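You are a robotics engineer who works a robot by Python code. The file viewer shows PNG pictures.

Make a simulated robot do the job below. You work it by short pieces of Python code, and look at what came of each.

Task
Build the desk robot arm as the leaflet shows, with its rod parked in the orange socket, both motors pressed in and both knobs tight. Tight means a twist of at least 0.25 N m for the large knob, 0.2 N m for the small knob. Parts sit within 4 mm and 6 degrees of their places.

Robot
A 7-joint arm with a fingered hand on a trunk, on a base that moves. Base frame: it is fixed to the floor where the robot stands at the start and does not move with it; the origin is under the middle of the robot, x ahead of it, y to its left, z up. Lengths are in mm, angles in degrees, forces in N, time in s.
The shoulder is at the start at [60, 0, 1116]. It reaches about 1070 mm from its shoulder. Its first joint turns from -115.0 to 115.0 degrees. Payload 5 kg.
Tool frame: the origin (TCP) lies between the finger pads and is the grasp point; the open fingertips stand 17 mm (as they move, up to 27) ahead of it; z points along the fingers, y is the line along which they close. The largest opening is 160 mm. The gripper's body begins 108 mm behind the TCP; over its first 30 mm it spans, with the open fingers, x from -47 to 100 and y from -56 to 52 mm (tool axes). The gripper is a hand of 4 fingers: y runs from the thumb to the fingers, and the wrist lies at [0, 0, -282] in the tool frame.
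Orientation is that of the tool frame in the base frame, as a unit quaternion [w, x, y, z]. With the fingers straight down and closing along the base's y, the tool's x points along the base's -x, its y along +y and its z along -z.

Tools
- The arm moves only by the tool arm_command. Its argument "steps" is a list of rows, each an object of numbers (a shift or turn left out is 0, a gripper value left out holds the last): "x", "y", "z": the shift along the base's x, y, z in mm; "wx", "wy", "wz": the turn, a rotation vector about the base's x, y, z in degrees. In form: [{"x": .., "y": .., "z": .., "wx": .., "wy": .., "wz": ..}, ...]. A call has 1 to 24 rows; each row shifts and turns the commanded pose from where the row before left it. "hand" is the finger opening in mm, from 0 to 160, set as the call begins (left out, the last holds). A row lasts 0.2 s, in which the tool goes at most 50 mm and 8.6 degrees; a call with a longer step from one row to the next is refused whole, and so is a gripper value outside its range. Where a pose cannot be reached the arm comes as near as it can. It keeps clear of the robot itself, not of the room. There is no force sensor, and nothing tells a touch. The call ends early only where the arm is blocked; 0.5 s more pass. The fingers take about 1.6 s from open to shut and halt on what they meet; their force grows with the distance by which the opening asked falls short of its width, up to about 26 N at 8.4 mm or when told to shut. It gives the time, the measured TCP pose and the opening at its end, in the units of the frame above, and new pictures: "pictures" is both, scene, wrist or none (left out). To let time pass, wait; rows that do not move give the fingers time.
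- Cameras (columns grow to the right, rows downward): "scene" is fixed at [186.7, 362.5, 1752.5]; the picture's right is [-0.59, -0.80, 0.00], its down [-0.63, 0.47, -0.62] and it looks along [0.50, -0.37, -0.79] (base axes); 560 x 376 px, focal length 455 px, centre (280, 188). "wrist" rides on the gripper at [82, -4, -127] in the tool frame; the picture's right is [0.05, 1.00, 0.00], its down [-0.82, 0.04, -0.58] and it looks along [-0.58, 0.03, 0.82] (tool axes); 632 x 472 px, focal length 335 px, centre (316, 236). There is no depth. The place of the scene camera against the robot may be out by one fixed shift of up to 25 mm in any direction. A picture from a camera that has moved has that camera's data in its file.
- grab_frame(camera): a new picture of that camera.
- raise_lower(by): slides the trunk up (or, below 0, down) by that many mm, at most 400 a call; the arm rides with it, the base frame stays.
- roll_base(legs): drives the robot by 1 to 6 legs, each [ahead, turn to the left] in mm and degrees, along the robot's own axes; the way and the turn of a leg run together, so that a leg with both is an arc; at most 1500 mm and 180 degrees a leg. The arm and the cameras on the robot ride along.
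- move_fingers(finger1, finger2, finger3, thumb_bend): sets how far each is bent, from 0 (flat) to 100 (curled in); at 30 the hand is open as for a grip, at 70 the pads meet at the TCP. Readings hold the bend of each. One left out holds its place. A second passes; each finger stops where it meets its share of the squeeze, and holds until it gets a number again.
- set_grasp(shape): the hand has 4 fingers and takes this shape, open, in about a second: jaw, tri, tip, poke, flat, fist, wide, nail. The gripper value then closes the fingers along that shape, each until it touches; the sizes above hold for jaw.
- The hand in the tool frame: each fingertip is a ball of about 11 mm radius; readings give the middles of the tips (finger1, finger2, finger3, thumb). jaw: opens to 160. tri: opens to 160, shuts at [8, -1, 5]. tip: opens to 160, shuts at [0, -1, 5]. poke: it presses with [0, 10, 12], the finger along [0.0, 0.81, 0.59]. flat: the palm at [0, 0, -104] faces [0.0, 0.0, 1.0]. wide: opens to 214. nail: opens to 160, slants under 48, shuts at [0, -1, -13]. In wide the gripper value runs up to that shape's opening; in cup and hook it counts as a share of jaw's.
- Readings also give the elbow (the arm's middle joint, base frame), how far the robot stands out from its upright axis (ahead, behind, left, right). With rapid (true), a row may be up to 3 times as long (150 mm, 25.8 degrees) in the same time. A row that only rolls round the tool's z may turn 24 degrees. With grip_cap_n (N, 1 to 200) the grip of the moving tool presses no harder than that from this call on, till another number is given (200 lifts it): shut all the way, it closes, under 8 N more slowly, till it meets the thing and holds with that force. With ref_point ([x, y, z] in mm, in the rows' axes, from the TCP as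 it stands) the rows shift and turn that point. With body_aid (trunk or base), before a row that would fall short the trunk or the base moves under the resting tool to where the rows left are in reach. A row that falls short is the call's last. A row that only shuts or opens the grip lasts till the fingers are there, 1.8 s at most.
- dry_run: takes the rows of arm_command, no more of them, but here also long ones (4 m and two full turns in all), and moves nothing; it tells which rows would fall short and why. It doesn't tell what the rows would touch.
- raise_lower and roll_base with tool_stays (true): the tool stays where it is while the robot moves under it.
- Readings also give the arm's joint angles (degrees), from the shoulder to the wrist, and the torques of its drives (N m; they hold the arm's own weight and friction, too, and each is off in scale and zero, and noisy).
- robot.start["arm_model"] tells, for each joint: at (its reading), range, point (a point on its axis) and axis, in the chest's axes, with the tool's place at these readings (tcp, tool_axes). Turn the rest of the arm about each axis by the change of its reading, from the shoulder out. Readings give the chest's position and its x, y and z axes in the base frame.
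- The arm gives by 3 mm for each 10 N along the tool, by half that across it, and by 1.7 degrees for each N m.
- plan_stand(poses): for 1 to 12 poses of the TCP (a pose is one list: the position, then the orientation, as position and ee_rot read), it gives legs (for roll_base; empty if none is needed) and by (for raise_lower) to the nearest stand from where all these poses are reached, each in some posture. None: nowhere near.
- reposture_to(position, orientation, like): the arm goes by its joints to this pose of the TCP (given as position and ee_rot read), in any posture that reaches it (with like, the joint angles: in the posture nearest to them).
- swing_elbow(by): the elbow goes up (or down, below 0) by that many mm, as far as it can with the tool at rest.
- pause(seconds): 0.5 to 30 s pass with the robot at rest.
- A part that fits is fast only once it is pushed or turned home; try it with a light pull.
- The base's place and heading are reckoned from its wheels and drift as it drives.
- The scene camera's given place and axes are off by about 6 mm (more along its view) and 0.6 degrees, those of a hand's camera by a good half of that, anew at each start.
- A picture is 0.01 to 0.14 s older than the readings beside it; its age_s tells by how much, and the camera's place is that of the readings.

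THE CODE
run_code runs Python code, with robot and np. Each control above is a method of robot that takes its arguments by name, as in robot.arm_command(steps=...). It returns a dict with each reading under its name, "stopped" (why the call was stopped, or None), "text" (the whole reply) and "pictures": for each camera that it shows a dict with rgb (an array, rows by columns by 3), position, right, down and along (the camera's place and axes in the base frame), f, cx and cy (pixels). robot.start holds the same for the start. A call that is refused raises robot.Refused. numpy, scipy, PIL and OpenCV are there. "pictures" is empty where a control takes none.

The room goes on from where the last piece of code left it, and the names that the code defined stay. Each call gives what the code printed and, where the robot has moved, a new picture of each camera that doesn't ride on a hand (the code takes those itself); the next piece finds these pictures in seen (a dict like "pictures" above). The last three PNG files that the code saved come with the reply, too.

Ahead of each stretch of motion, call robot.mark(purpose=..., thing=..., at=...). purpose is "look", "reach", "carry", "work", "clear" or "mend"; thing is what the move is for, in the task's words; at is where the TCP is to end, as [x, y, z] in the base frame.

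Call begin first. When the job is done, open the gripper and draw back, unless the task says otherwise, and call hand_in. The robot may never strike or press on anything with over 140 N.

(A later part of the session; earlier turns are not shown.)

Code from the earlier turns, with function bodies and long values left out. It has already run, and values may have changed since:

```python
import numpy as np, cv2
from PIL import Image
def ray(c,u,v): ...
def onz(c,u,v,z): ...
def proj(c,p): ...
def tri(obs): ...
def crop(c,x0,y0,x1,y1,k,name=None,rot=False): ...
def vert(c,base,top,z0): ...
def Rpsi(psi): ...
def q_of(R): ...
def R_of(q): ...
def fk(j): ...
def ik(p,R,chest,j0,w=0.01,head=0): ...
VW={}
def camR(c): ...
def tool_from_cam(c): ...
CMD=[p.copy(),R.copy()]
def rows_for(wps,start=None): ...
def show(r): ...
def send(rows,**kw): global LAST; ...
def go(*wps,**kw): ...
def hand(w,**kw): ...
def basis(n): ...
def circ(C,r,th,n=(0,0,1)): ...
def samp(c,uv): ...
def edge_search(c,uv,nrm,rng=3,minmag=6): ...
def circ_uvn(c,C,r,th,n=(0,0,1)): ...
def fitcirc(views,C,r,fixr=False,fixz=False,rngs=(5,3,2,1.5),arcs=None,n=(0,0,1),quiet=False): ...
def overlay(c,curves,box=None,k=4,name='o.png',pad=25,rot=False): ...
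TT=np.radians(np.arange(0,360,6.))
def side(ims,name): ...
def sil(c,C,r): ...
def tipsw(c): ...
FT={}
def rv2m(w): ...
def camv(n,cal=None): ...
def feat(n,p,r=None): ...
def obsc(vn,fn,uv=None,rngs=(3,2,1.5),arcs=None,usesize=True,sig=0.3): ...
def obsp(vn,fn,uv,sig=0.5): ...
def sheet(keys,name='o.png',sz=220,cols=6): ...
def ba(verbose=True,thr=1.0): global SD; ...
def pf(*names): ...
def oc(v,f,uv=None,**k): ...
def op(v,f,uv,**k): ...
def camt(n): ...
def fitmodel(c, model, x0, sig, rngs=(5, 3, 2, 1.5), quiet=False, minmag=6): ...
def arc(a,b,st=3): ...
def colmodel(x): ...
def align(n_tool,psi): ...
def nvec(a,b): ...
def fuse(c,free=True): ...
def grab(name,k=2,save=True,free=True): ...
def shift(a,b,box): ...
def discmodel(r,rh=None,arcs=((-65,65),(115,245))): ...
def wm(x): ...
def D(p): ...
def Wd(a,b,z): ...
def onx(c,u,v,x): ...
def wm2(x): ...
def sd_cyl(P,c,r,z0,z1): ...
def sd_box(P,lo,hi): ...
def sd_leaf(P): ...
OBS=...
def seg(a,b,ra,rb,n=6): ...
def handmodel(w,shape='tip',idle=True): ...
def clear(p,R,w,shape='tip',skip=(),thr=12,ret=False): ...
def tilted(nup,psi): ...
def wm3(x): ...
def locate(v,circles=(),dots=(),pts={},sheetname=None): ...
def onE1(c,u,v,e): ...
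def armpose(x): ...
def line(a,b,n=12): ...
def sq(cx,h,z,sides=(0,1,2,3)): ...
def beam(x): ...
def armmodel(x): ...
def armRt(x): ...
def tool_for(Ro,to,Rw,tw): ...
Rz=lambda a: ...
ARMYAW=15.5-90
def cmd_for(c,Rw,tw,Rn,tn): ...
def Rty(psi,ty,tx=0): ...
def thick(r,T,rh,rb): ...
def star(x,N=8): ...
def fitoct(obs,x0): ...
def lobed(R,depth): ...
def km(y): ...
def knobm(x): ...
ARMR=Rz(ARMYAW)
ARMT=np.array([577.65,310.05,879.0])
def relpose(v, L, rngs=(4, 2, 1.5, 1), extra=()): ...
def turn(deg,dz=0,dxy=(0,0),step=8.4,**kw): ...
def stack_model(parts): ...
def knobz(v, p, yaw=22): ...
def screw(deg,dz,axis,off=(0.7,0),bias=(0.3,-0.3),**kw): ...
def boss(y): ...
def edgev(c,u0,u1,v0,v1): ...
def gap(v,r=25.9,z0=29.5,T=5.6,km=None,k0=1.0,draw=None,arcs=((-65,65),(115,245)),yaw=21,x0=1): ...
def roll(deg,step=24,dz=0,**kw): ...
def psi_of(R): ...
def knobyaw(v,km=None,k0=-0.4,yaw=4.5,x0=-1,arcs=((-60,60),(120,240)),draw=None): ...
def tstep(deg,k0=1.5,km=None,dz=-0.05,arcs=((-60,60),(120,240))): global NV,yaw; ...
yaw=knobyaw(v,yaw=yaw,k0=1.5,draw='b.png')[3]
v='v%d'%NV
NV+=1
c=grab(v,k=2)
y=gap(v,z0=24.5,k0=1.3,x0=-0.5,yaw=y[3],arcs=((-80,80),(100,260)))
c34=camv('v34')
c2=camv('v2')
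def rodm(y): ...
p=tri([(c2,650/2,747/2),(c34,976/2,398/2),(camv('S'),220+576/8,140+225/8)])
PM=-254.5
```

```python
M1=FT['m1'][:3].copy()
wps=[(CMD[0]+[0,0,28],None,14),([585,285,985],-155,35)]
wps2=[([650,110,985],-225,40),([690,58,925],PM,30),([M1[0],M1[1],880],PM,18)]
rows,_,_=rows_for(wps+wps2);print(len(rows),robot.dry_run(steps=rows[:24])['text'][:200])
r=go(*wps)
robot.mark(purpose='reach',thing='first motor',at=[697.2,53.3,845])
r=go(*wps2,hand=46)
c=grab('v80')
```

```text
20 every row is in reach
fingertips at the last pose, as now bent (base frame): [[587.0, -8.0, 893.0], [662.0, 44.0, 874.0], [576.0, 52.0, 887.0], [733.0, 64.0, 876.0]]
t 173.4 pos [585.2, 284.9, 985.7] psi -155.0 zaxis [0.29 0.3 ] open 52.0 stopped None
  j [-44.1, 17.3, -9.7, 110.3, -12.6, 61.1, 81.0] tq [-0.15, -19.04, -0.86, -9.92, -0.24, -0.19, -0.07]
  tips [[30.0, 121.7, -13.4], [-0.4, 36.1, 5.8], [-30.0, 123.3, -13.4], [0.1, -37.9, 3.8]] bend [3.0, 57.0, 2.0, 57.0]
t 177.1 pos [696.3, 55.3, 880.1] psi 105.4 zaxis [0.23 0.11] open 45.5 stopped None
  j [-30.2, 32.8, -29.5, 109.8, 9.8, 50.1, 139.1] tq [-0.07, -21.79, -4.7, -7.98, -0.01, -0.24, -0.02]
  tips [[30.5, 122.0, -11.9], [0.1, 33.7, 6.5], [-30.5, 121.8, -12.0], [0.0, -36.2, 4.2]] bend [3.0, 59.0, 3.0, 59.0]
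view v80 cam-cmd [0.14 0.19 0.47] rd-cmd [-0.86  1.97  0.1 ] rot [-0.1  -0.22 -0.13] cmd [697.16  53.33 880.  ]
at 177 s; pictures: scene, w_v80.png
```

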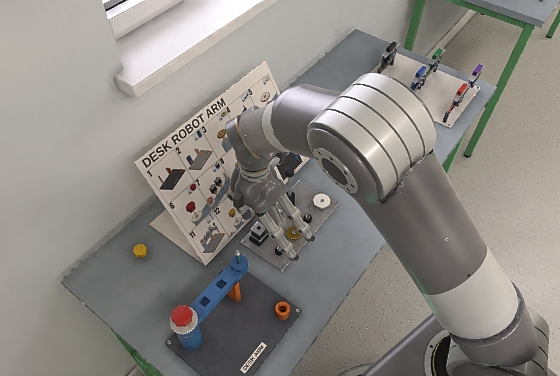

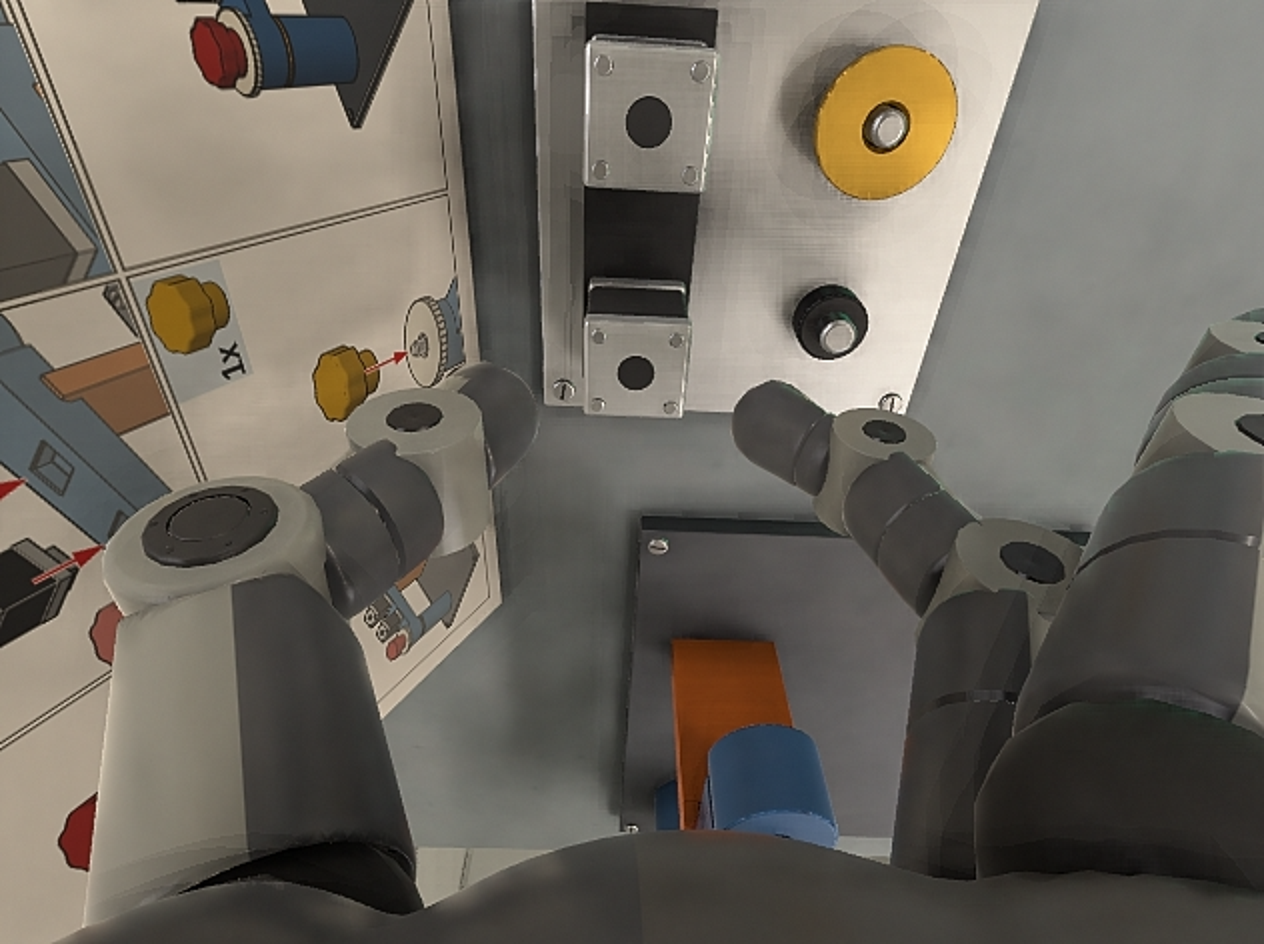

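```python
c=locate('v80',['bS'],['m1','m2','t4','p3']);pf('m1','m2')
def motor_w(y,C):
    R=Rz(y[2]);h=y[0];L=sq(0,h,0)+[line((-h*.7,-h,-y[1]),(h*.7,-h,-y[1]),10)]
    return [P@R.T+C for P in L]
y=fitmodel(c,lambda y:motor_w(y,FT['m1'][:3]),[14,37.5,15.5],np.array([2,3,3]),rngs=(3,2,1.5,1))
y2=fitmodel(c,lambda y:motor_w(y,FT['m2'][:3])[:4],[14,37.5,15.5],np.array([2,3,3]),rngs=(3,2,1.5,1))
overlay(c,motor_w(y,FT['m1'][:3])+motor_w(y2,FT['m2'][:3])[:4],k=5,name='a.png')
C=c['R'].T@(FT['m1'][:3]-c['p']);print(C)
p=CMD[0]+CMD[1]@np.array([C[0]-0.2,C[1]+0.7,0])
r=go((p+[0,0,-22],None,8),(p+[0,0,-(C[2]+1.2)],None,4.5))
c=grab('v81',save=False)
r=hand(16,grip_cap_n=15)
c=grab('v82',save=False,free=False)
side([crop(VW['v81'],230,130,410,280,4),crop(c,230,130,410,280,4)],'b.png')
```

```text
v80 res {'bS': [-0.3, 0.2], 'm1': [-0.1, -0.0], 'm2': [0.2, -0.2], 't4': [0.5, 0.0], 'p3': [-0.2, -0.1]} tcp-cmd [-0.33  0.59 -0.57]
m1 [697.17  53.29 846.1    4.8 ] +- [ 0.17  0.19  0.22 20.  ]
m2 [713.27  -4.12 846.16   4.8 ] +- [ 0.19  0.2   0.22 20.  ]
fit [13.31 34.74 15.53] med 0.18 n 33
fit [13.79 37.5  15.02] med 0.24 n 30
[ 0.7  -0.1  33.32]
t 178.7 pos [696.5, 53.4, 845.9] psi 105.4 zaxis [0.23 0.11] open 45.5 stopped None
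  j [-28.6, 36.4, -27.6, 110.1, 13.6, 45.9, 138.2] tq [0.31, -22.39, -4.39, -7.54, -0.05, -0.24, -0.07]
  tips [[30.5, 122.0, -11.9], [0.1, 33.7, 6.5], [-30.5, 121.8, -12.0], [0.0, -36.2, 4.2]] bend [3.0, 59.0, 3.0, 59.0]
view v81 cam-cmd [1.98 0.8  0.85] rd-cmd [-0.21  0.72  0.42] rot [-0.02 -0.11 -0.09] cmd [696.71  52.68 845.48]
t 180.0 pos [696.5, 53.3, 845.6] psi 105.4 zaxis [0.23 0.11] open 24.0 stopped None
  j [-28.6, 36.4, -27.6, 110.1, 13.6, 45.8, 138.2] tq [0.46, -23.07, -4.38, -7.57, -0.12, -0.21, -0.02]
  tips [[29.9, 107.6, -2.1], [0.0, 20.9, 5.8], [-30.5, 108.0, -1.7], [0.0, -24.3, 3.5]] bend [16.0, 65.0, 16.0, 64.0]
view v82 cam-cmd [2.01 0.76 0.52] rd-cmd [-0.21  0.62  0.12] rot [-0.03 -0.13 -0.08] cmd [696.71  52.68 845.48]
at 180 s; pictures: scene, a.png, b.png
```

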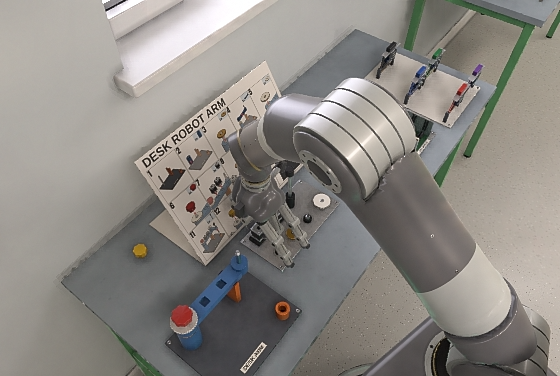

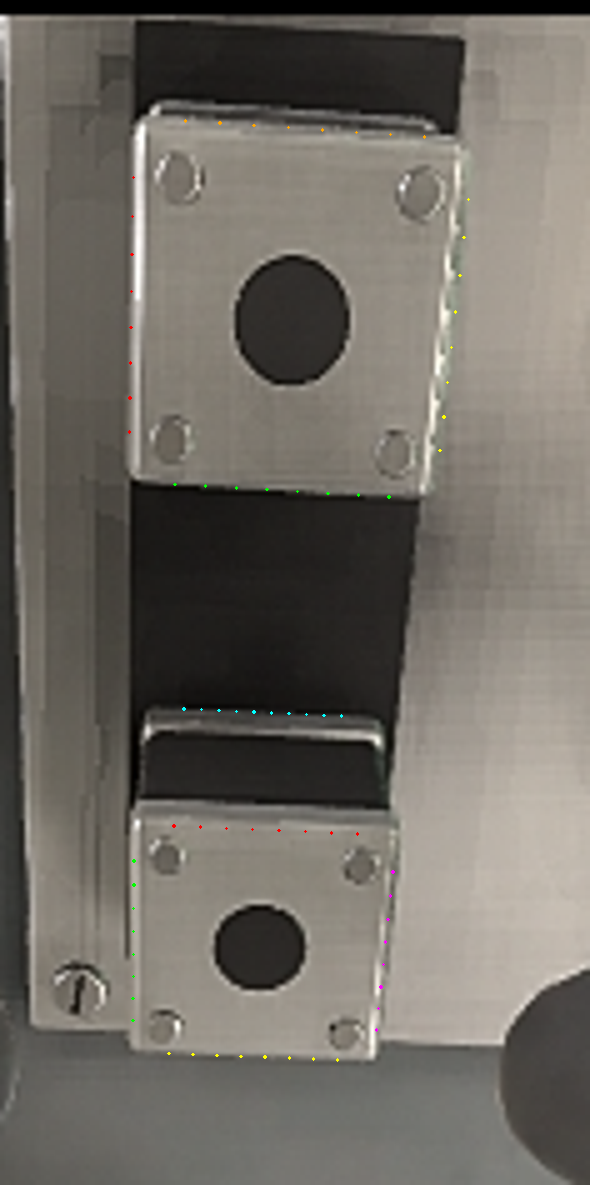

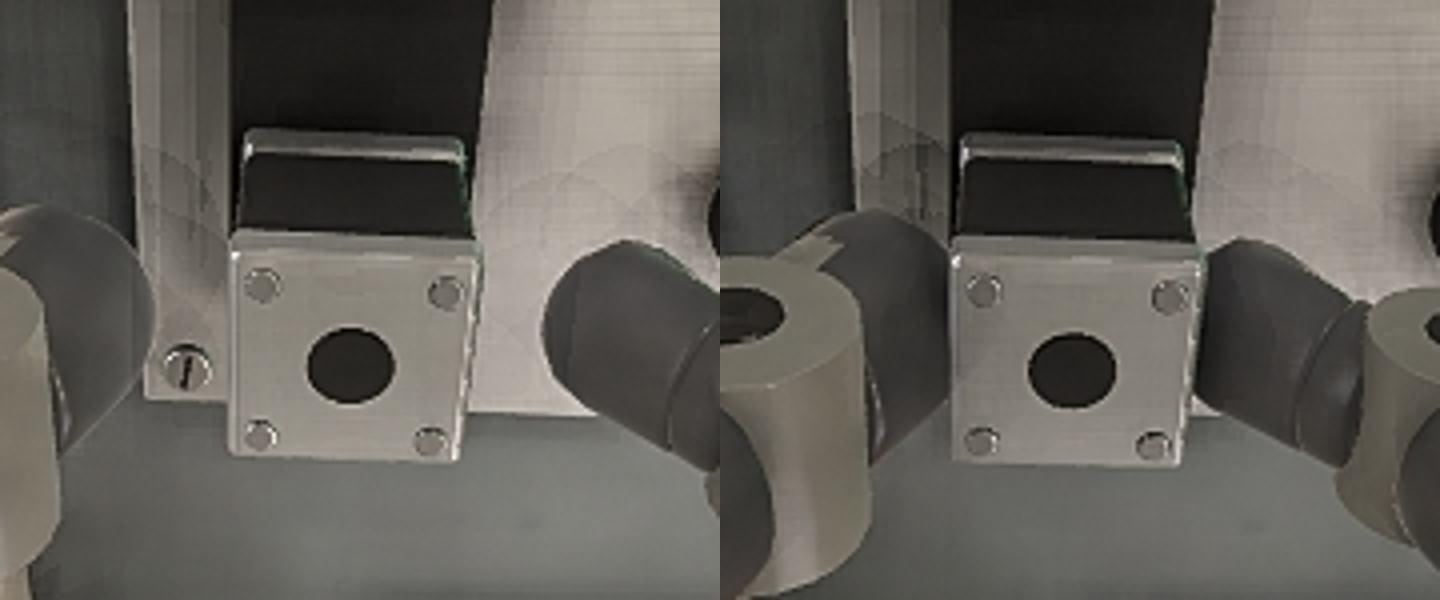

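```python
def motm(x,h=13.7,H=34.7):
    R=rv2m(x[3:6]);t=np.array(x[:3])
    L=[circ((0,0,0),4.85,arc(0,350,10)),line((-h,-9,0.3),(-h,9,0.3),12),line((h,-9,H),(h,9,H),12),line((h,-9,5),(h,9,5),12),line((-11,-h,0.3),(-2,-h,0.3),6),line((-11,h,0.3),(-2,h,0.3),6),line((h,-h,12),(h,-h,28),6),line((h,h,12),(h,h,28),6)]
    return [P@R.T+t for P in L]
def motfit(v,x0):
    # centre dot + far edge + near bottom edge
    return fitmodel(camt(v),lambda x:[motm(x)[i] for i in (0,1,2,4,5)],x0,np.array([2,2,1,3,3,3]),rngs=(3,2,1.5,1))
x81=motfit('v81',[0.2,-.7,-1.2,0,0,0]);x82=motfit('v82',x81)
robot.mark(purpose='carry',thing='first motor',at=[592.4,257,931])
p=CMD[0].copy();PK1=ARMT+ARMR@[55,0,17.8];PK2=ARMT+ARMR@[103,0,17.8]
tgt=PK1+[0,0,34.7+10+12-1.2]-Rpsi(PM)@np.r_[x82[:2],0]
r=go((p+[0,0,18],None,5),(p+[-3,0,70],None,26),([675,65,985],None,38),([640,150,1005],None,45),([598,240,990],None,40),(tgt,None,18))
c=grab('v83');x=motfit('v83',x82)
overlay(camt('v83'),motm(x),box=[230,110,410,280],k=5,name='a.png')
```

```text
fit [-1.2  -0.41  2.5   0.91 -0.5   0.61] med 0.16 n 73
fit [-1.22 -0.17  1.41  1.3  -0.53  0.09] med 0.16 n 76
t 184.1 pos [591.4, 256.5, 951.1] psi 105.4 zaxis [ 0.25 -0.05] open 24.1 stopped None
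  j [-59.8, 21.6, -31.9, 113.6, -0.5, 56.8, 169.4] tq [0.67, -19.03, -3.45, -9.29, 0.01, -0.25, -0.09]
  tips [[30.3, 98.0, 3.8], [0.0, 20.9, 5.8], [-29.9, 94.5, 3.8], [0.0, -24.3, 3.5]] bend [24.0, 65.0, 27.0, 64.0]
view v83 cam-cmd [1.01 1.22 0.53] rd-cmd [-1.11  0.67 -1.2 ] rot [-0.06 -0.2  -0.02] cmd [592.51 255.83 952.3 ]
fit [-0.91 -0.23  0.76  2.07 -0.61  0.46] med 0.21 n 77
at 184 s; pictures: scene, w_v83.png, a.png
```

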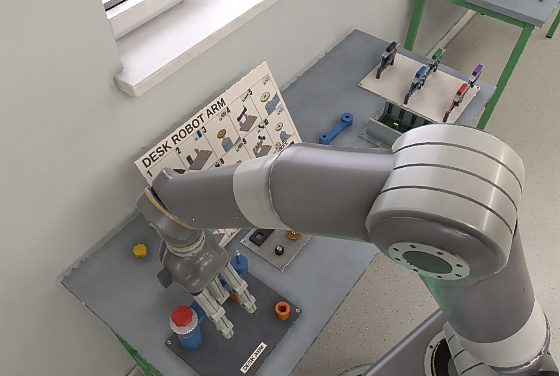

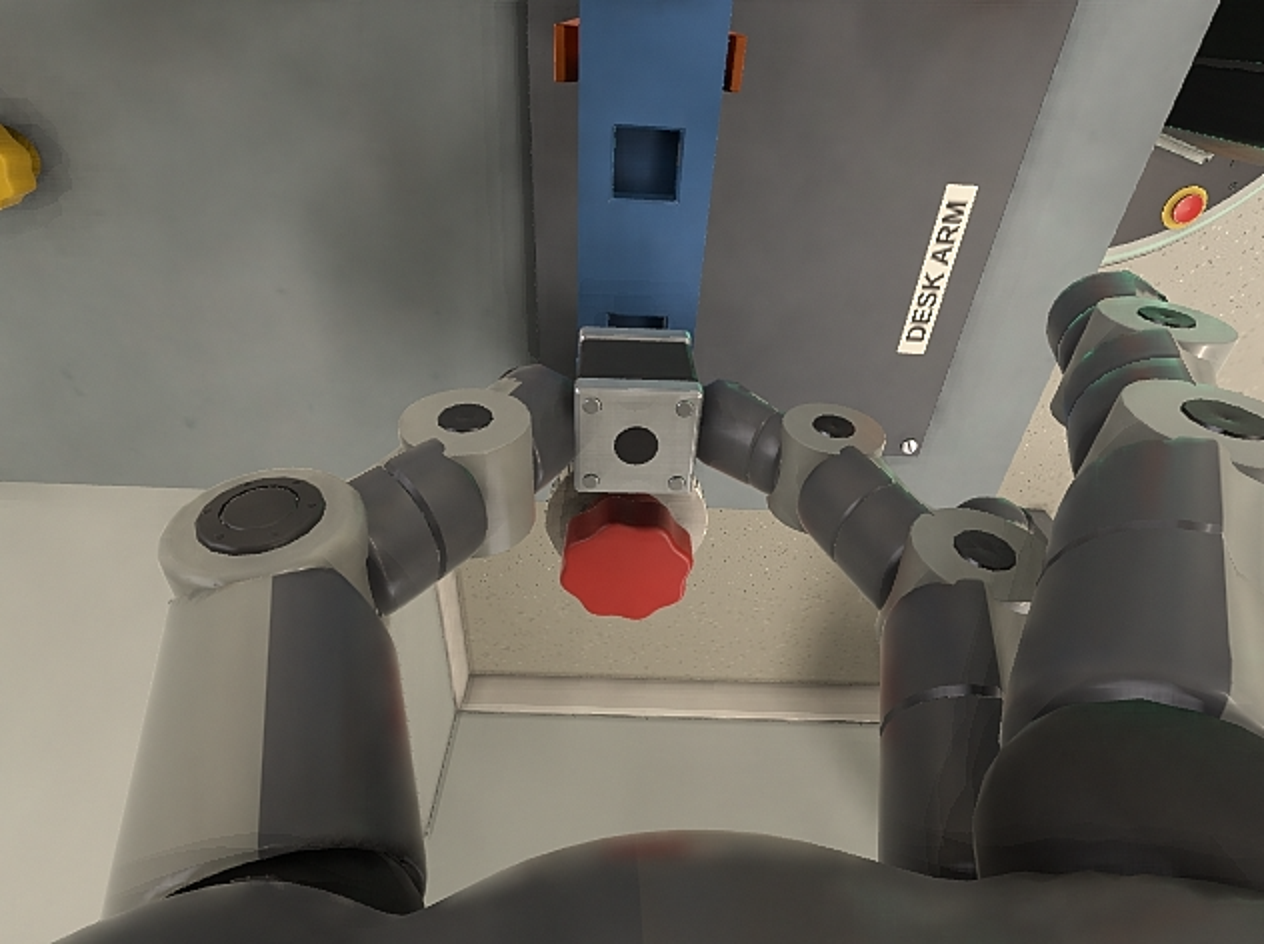

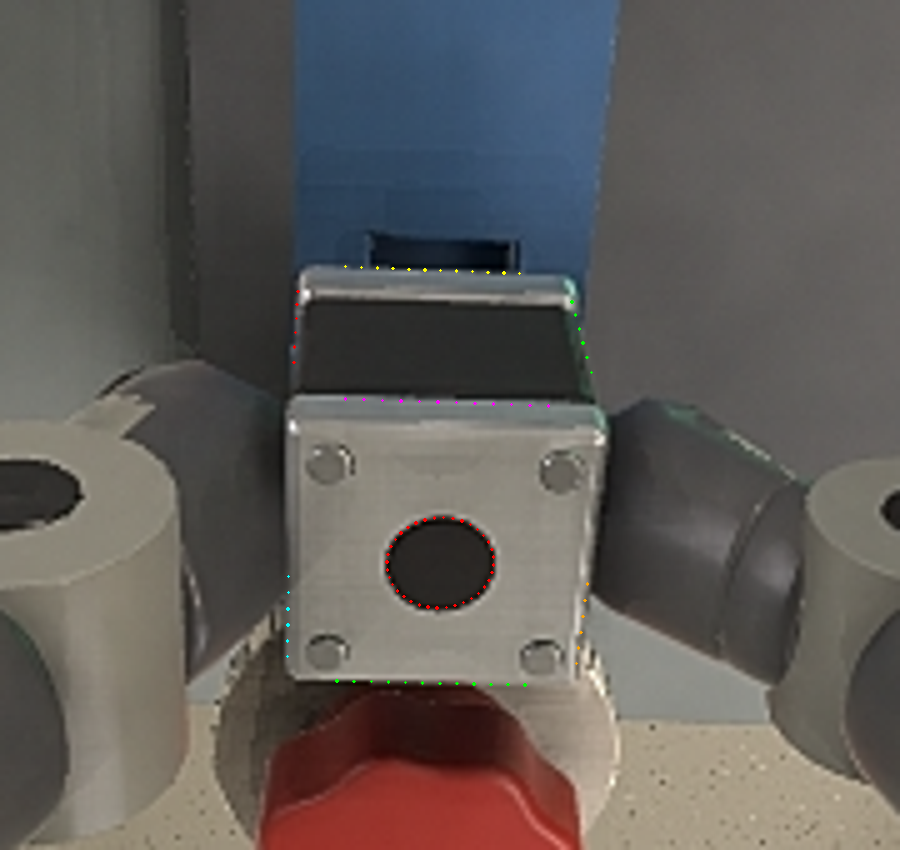

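```python
c=locate('v81',[],['m1','m2','t4']);T81=c['R'].T@(FT['m1'][:3]-c['p']);print('top in tool before grip',T81)
def dotpx(v):
    ct=camt(v);x=fitcirc([ct],[0,-.3,-1],4.85,fixz=True,rngs=(3,2,1),quiet=True);return proj(ct,x[:3])
def lineedge(v,u0,u1,v0,v1): return edgev(VW[v],u0,u1,v0,v1)
def sidesu(v,v0,v1,ul,ur):
    im=VW[v]['rgb'].astype(float)[v0:v1].mean(0);o=[]
    for a,b in (ul,ur):
        g=np.linalg.norm(np.diff(im[a:b],axis=0),axis=1);i=g.argmax();w=g[max(i-1,0):i+2];o.append(a+1+(np.arange(max(i-1,0),max(i-1,0)+len(w))*w).sum()/w.sum())
    return np.array(o)
for v in ('v81','v82','v83'):
    print(v,dotpx(v),'bottom cap/black %.2f'%lineedge(v,312,324,167,174),'top cap/black %.2f'%lineedge(v,312,324,186,193),'far %.2f'%lineedge(v,310,322,242,250))
c=locate('v83',[],['p4'])
L=[P@ARMR.T+ARMT for P in sq(103,8.5,17.8)+[line((66,17.1,17.8),(115,17.1,17.8),20),line((66,-17.1,17.8),(115,-17.1,17.8),20),line((63.5,-6,17.8),(63.5,6,17.8),8)]]
def am(y):
    R=Rz(ARMYAW+y[2]);return [(P-ARMT)@ARMR@R.T+ARMT+[y[0],y[1],0] for P in L]
y=fitmodel(c,am,[0,0,0],np.array([2,2,1]),rngs=(2,1.5,1))
overlay(c,am(y),k=6,name='a.png')
ARMR2=Rz(ARMYAW+y[2]);PK1=ARMT+[y[0],y[1],0]+ARMR2@[55,0,17.8];PK2=ARMT+[y[0],y[1],0]+ARMR2@[103,0,17.8];print(PK1,PK2,'in tool',c['R'].T@(PK1-c['p']),'psi',psi_of(c['R']),c['R'][:,2])
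```

```text
v81 res {'m1': [-0.2, 0.1], 'm2': [0.1, -0.1], 't4': [0.1, 0.1]} tcp-cmd [-0.01  0.43  0.7 ]
top in tool before grip [-0.01 -0.51  0.11]
v81 [317.67 221.72] bottom cap/black 168.84 top cap/black 188.60 far 244.99
v82 [318.15 222.94] bottom cap/black 169.94 top cap/black 189.84 far 246.14
v83 [318.11 223.05] bottom cap/black 169.79 top cap/black 189.99 far 246.29
v83 res {'p4': [-0.2, 0.1]} tcp-cmd [ 0.37  0.98 -0.2 ]
fit [ 0.78  0.02 -0.29] med 0.14 n 71
[592.85 257.   896.8 ] [605.44 210.68 896.8 ] in tool [-0.19  0.15 55.3 ] psi 105.36147777015397 [ 0.  0. -1.]
at 184 s; pictures: a.png
```

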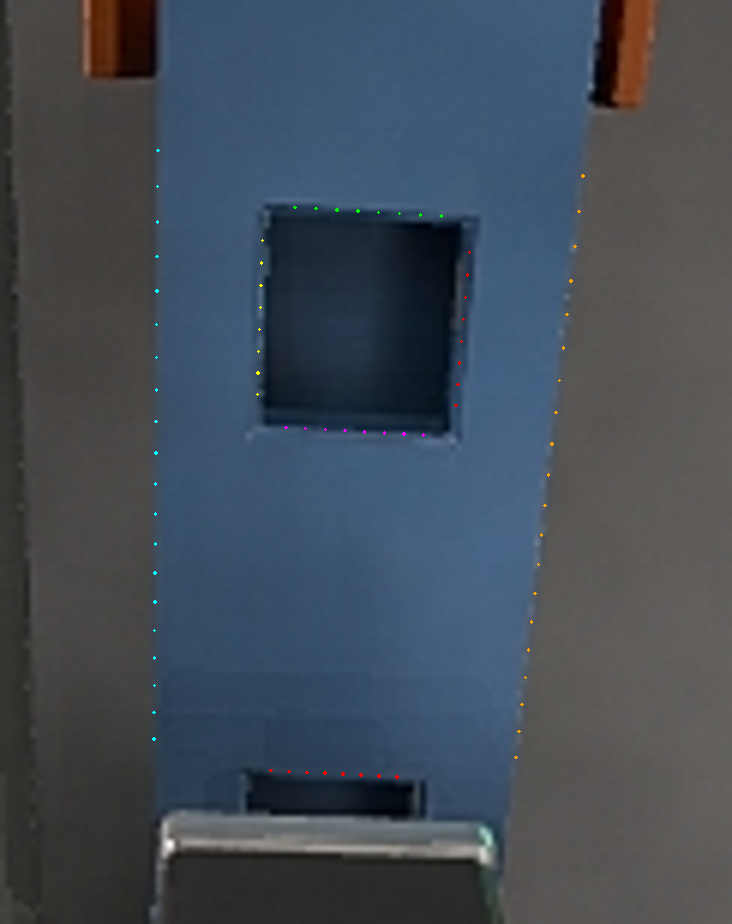

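```python
def place_cmd(c,n_tool,pt_tool,target,psi):
    # command that puts the tool point on target with the tool vector n straight down
    Rw=c['R'];Rn=align(n_tool,psi);dR=Rn@Rw.T
    pn=np.array(target)-Rn@np.array(pt_tool)
    return pn+(c['cmd'][0]-c['p'])*[.8,.8,1],dR@c['cmd'][1]
nm=np.array([0,-0.028,1.]);Bm=np.array([0,-0.25,-1.0])+34.7*nm
p,R=place_cmd(c,nm,Bm,PK1,ARMYAW+y[2]+180);print(p-CMD[0]);P_SEAT1=p.copy();R_SEAT1=R.copy()
r=go((p+[0,0,13],R,5),(p+[0,0,2],R,2.8))
c=grab('v84',save=False,free=False)
for v in ('v83','v84'): print(v,dotpx(v),'bottom cap/black %.2f'%lineedge(v,312,324,167,176))
crop(c,230,90,410,280,5,'a.png')
```

```text
[ -0.22   0.31 -21.58]
t 185.7 pos [591.5, 257.2, 932.6] psi 105.4 zaxis [-1.54 -0.7 ] open 21.9 stopped None
  j [-61.4, 25.3, -34.5, 112.7, 3.4, 57.5, 165.8] tq [0.6, -19.13, -4.04, -8.96, -0.02, -0.38, 0.02]
  tips [[30.2, 97.5, 3.8], [-0.1, 18.4, 5.6], [-29.9, 94.5, 3.8], [-0.2, -21.7, 3.5]] bend [25.0, 67.0, 27.0, 65.0]
view v84 cam-cmd [-0.51  1.35  0.18] rd-cmd [-0.79  1.06 -0.12] rot [-0.1  -0.12 -0.  ] cmd [592.29 256.14 932.72]
v83 [318.11 223.05] bottom cap/black 169.79
v84 [317.45 223.17] bottom cap/black 171.00
at 186 s; pictures: scene, a.png
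```

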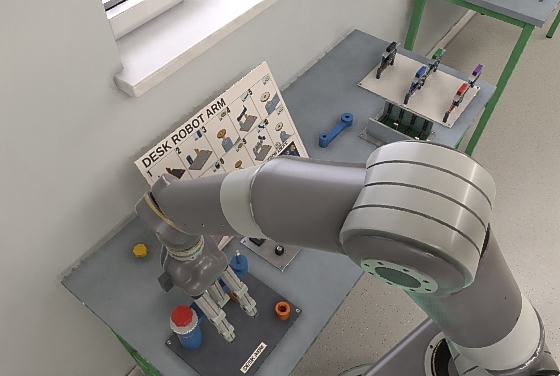

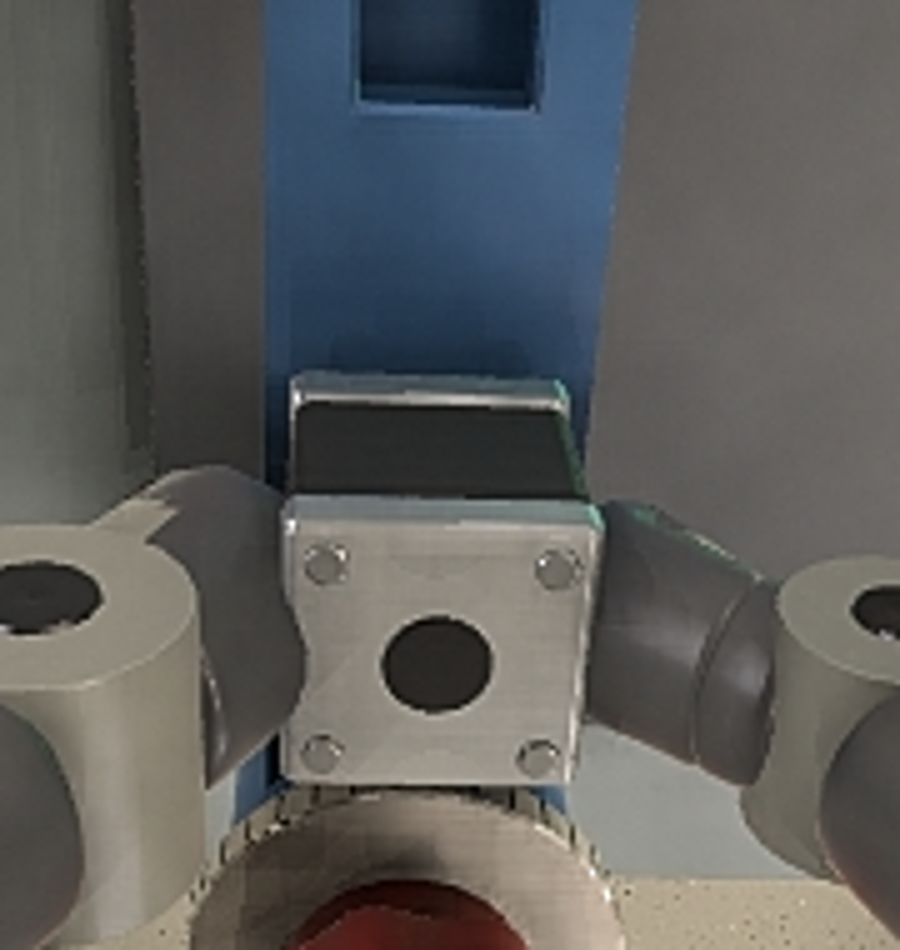

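```python
r=go((CMD[0]+[0,0,-3],None,1.5))
c=grab('v85',save=False,free=False)
print(dotpx('v85'),'bottom cap/black %.2f'%lineedge('v85',312,324,167,177))
def motor_height(v,PK,x0=None):
    # top of the motor over the beam, taking it to stand on the pocket's axis
    c=camv(v);o,d=ray(c,*dotpx2(v,PK));t=((PK-o)[:2]@d[:2])/(d[:2]@d[:2]);P=o+t*d;return P[2]-PK[2],P[:2]-PK[:2]
def dotpx2(v,PK,h=35):
    c=camv(v);x=fitcirc([c],PK+[0,0,h],4.85,fixz=True,rngs=(6,3,2,1),quiet=True);return proj(c,x[:3])
for v in ('v84','v85'):
    p,dx=relpose(v,[P@ARMR2.T+ARMT+[y[0],y[1],0] for P in sq(103,8.5,17.8,sides=(0,2,3))+[line((72,17.1,17.8),(112,17.1,17.8),20),line((72,-17.1,17.8),(112,-17.1,17.8),20)]],rngs=(3,2,1))
    print(v,p,dx,motor_height(v,PK1-dx))
crop(c,230,90,410,280,5,'a.png')
```

```text
t 186.4 pos [592.3, 257.2, 930.0] psi 105.4 zaxis [-1.54 -0.7 ] open 21.9 stopped None
  j [-61.2, 25.5, -34.4, 112.7, 3.7, 57.3, 165.7] tq [0.57, -18.1, -4.19, -8.2, -0.22, -0.48, 0.02]
  tips [[30.2, 94.7, 4.8], [-0.1, 18.4, 5.6], [-29.9, 94.5, 3.8], [-0.9, -21.0, 2.3]] bend [27.0, 67.0, 27.0, 65.0]
view v85 cam-cmd [ 0.16  2.01 -0.39] rd-cmd [0.01 1.06 0.28] rot [-0.23 -0.11  0.08] cmd [592.29 256.14 929.72]
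[317.49 223.54] bottom cap/black 171.03
v84 [592.65 255.96 933.76] [ 1.01 -1.38  1.01] (np.float64(36.60900171539424), array([0.01, 0.  ]))
v85 [592.71 256.25 931.22] [ 0.34 -1.43  1.56] (np.float64(34.76164931472658), array([0.15, 0.06]))
at 186 s; pictures: scene, a.png
```

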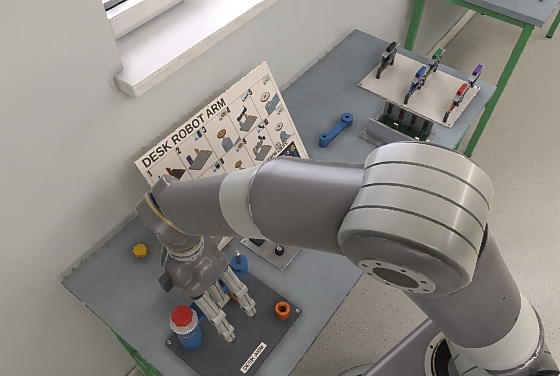

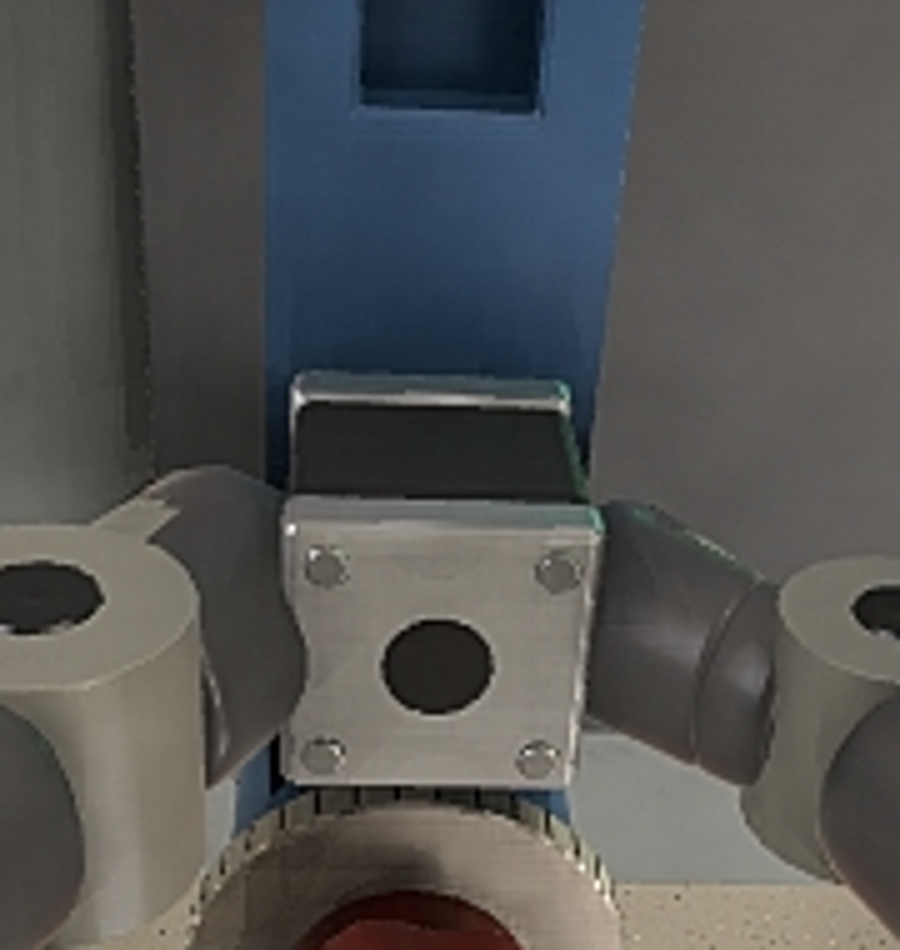

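```python
import inspect
NV=100
c=grab('v86',free=False)
s=robot.grab_frame(camera='scene')['pictures']['scene']
Image.fromarray(s['rgb']).resize((1680,1128),Image.BICUBIC).save('scene.png')
```

```text
view v86 cam-cmd [ 0.16  2.01 -0.39] rd-cmd [0.01 1.06 0.28] rot [-0.23 -0.11  0.08] cmd [592.29 256.14 929.72]
(*wps, **kw)
at 186 s; pictures: w_v86.png, scene.png
```

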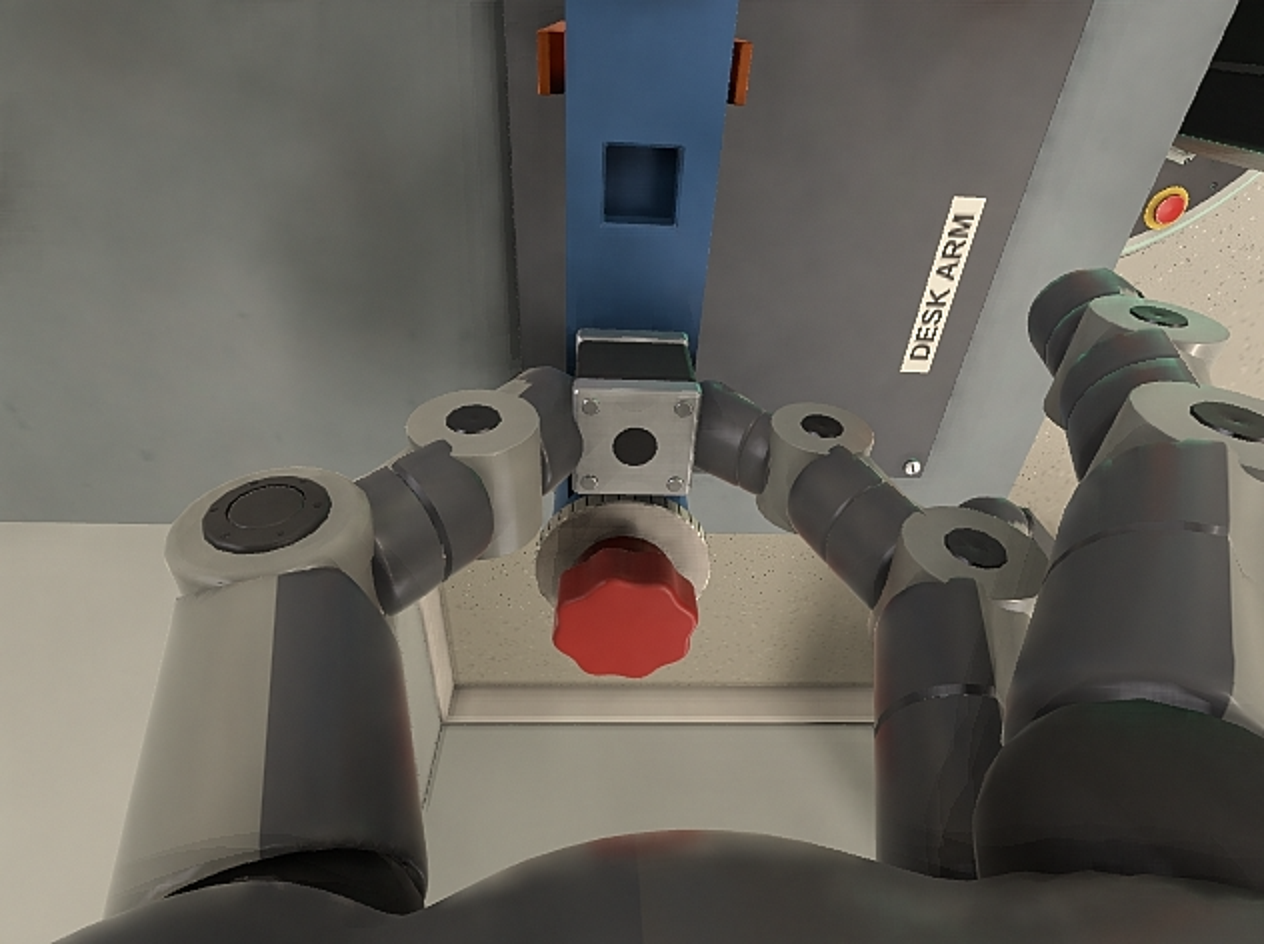

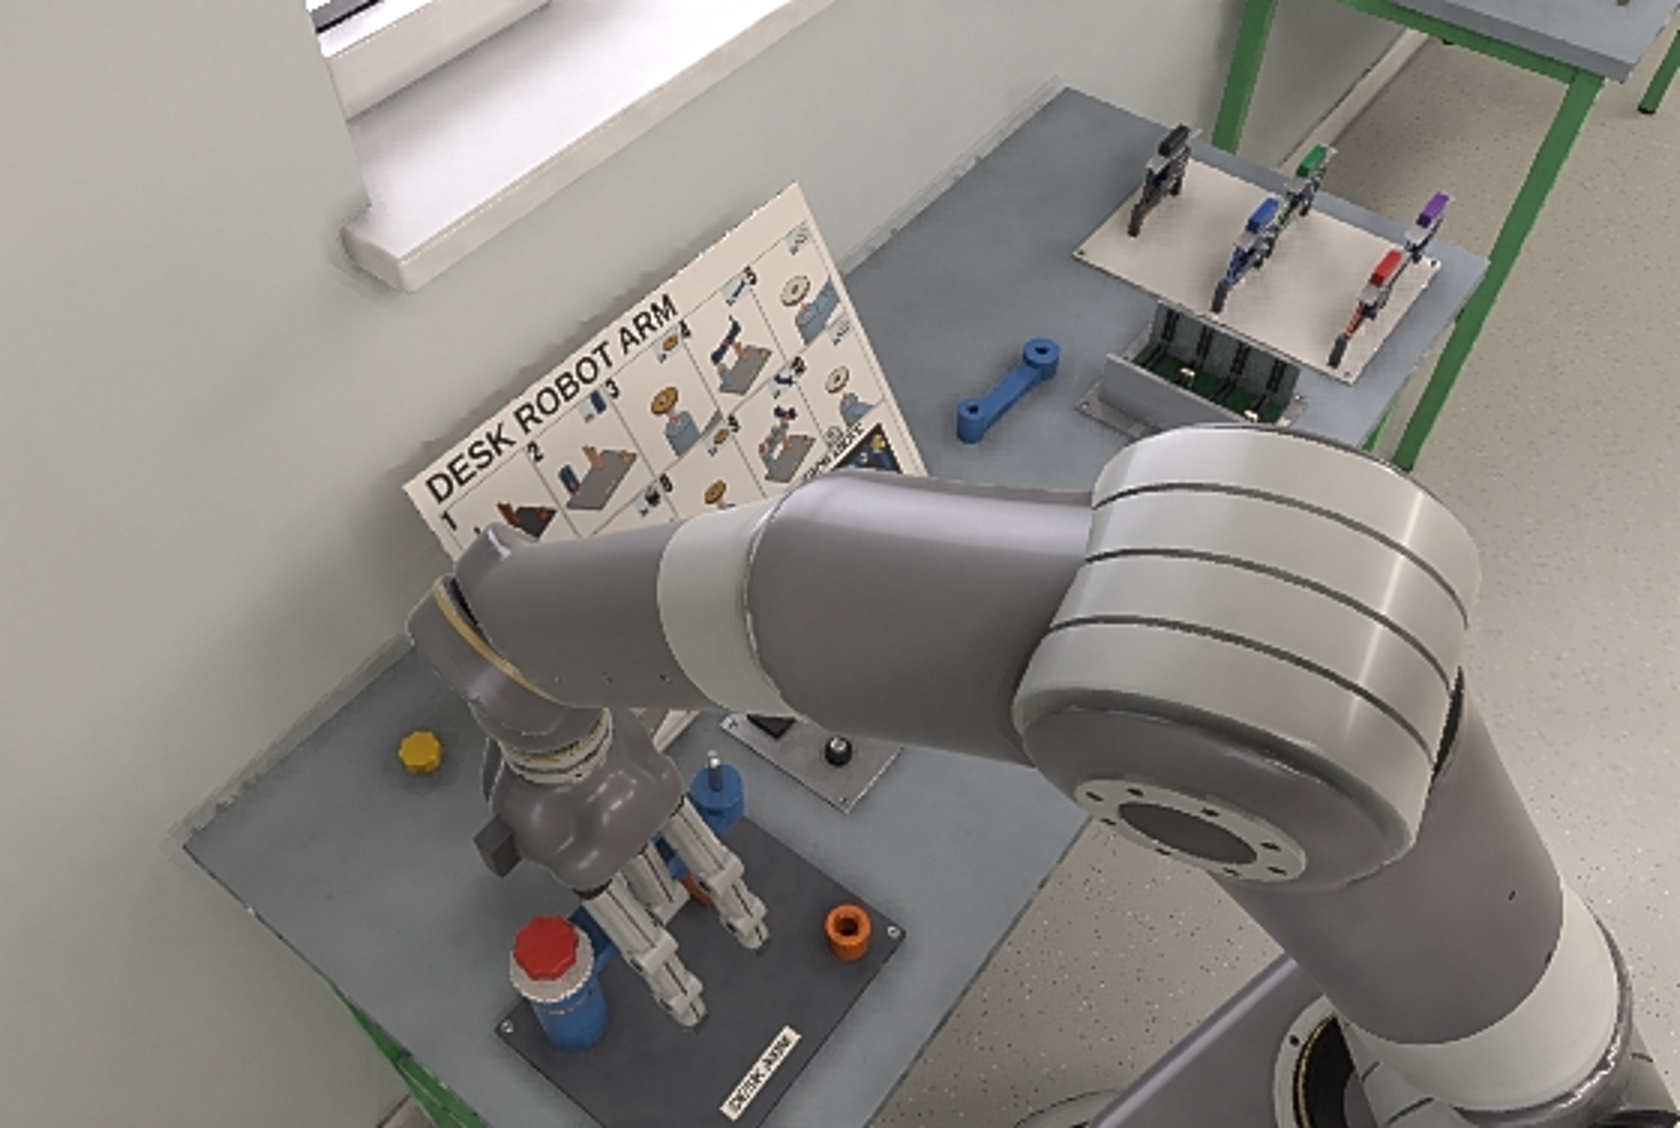

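```python
robot.mark(purpose='work',thing='motor',at=[592.6,256.5,952])
hand(42,grip_cap_n=200)
c=grab('v87',save=False,free=False);print(motor_height('v87',PK1))
go(((592.6,256.4,961),-254.5,20))
c=grab('v88',save=False,free=False)
hand(0)
c=grab('v89',free=False)
side([crop(VW[v],220,100,420,340,3) for v in ('v87','v88','v89')],'a.png')
```

```text
t 187.9 pos [591.5, 256.4, 928.1] psi 105.4 zaxis [-1.54 -0.7 ] open 42.2 stopped None
  j [-61.2, 25.6, -34.4, 112.8, 3.7, 57.1, 165.7] tq [0.37, -19.11, -3.97, -8.66, -0.1, -0.07, -0.03]
  tips [[29.3, 124.9, -14.8], [-0.4, 30.9, 6.0], [-30.1, 123.3, -14.1], [0.1, -32.8, 4.3]] bend [2.0, 60.0, 3.0, 59.0]
view v87 cam-cmd [0.96 1.31 0.26] rd-cmd [-0.79  0.26 -1.62] rot [-0.24 -0.18  0.05] cmd [592.29 256.14 929.72]
(np.float64(36.389525343924106), array([-0.14, -0.06]))
t 188.8 pos [592.8, 257.3, 960.3] psi 105.4 zaxis [ 0.09 -0.07] open 42.2 stopped None
  j [-63.3, 21.7, -36.1, 112.9, 0.5, 58.8, 167.5] tq [0.9, -17.61, -3.63, -9.53, -0.12, -0.05, -0.07]
  tips [[29.3, 124.9, -14.8], [-0.4, 30.9, 6.0], [-29.8, 125.4, -15.5], [0.1, -32.8, 4.3]] bend [1.0, 60.0, 1.0, 59.0]
view v88 cam-cmd [ 0.45  3.16 -1.34] rd-cmd [ 0.2  0.9 -0.7] rot [-0.04  0.03 -0.13] cmd [592.6 256.4 961. ]
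t 190.9 pos [592.9, 257.2, 960.2] psi 105.4 zaxis [ 0.02 -0.16] open 0.1 stopped None
  j [-63.3, 21.8, -36.1, 112.9, 0.5, 58.9, 167.4] tq [0.72, -17.95, -3.43, -9.05, -0.12, -0.1, -0.02]
  tips [[29.3, 124.9, -14.8], [0.8, 6.8, 6.7], [-29.7, 124.4, -13.7], [0.6, -11.7, 4.0]] bend [1.0, 71.0, 2.0, 70.0]
view v89 cam-cmd [ 0.58  3.   -1.46] rd-cmd [ 0.3  0.8 -0.8] rot [-0.06  0.06 -0.14] cmd [592.6 256.4 961. ]
at 191 s; pictures: scene, w_v89.png, a.png
```

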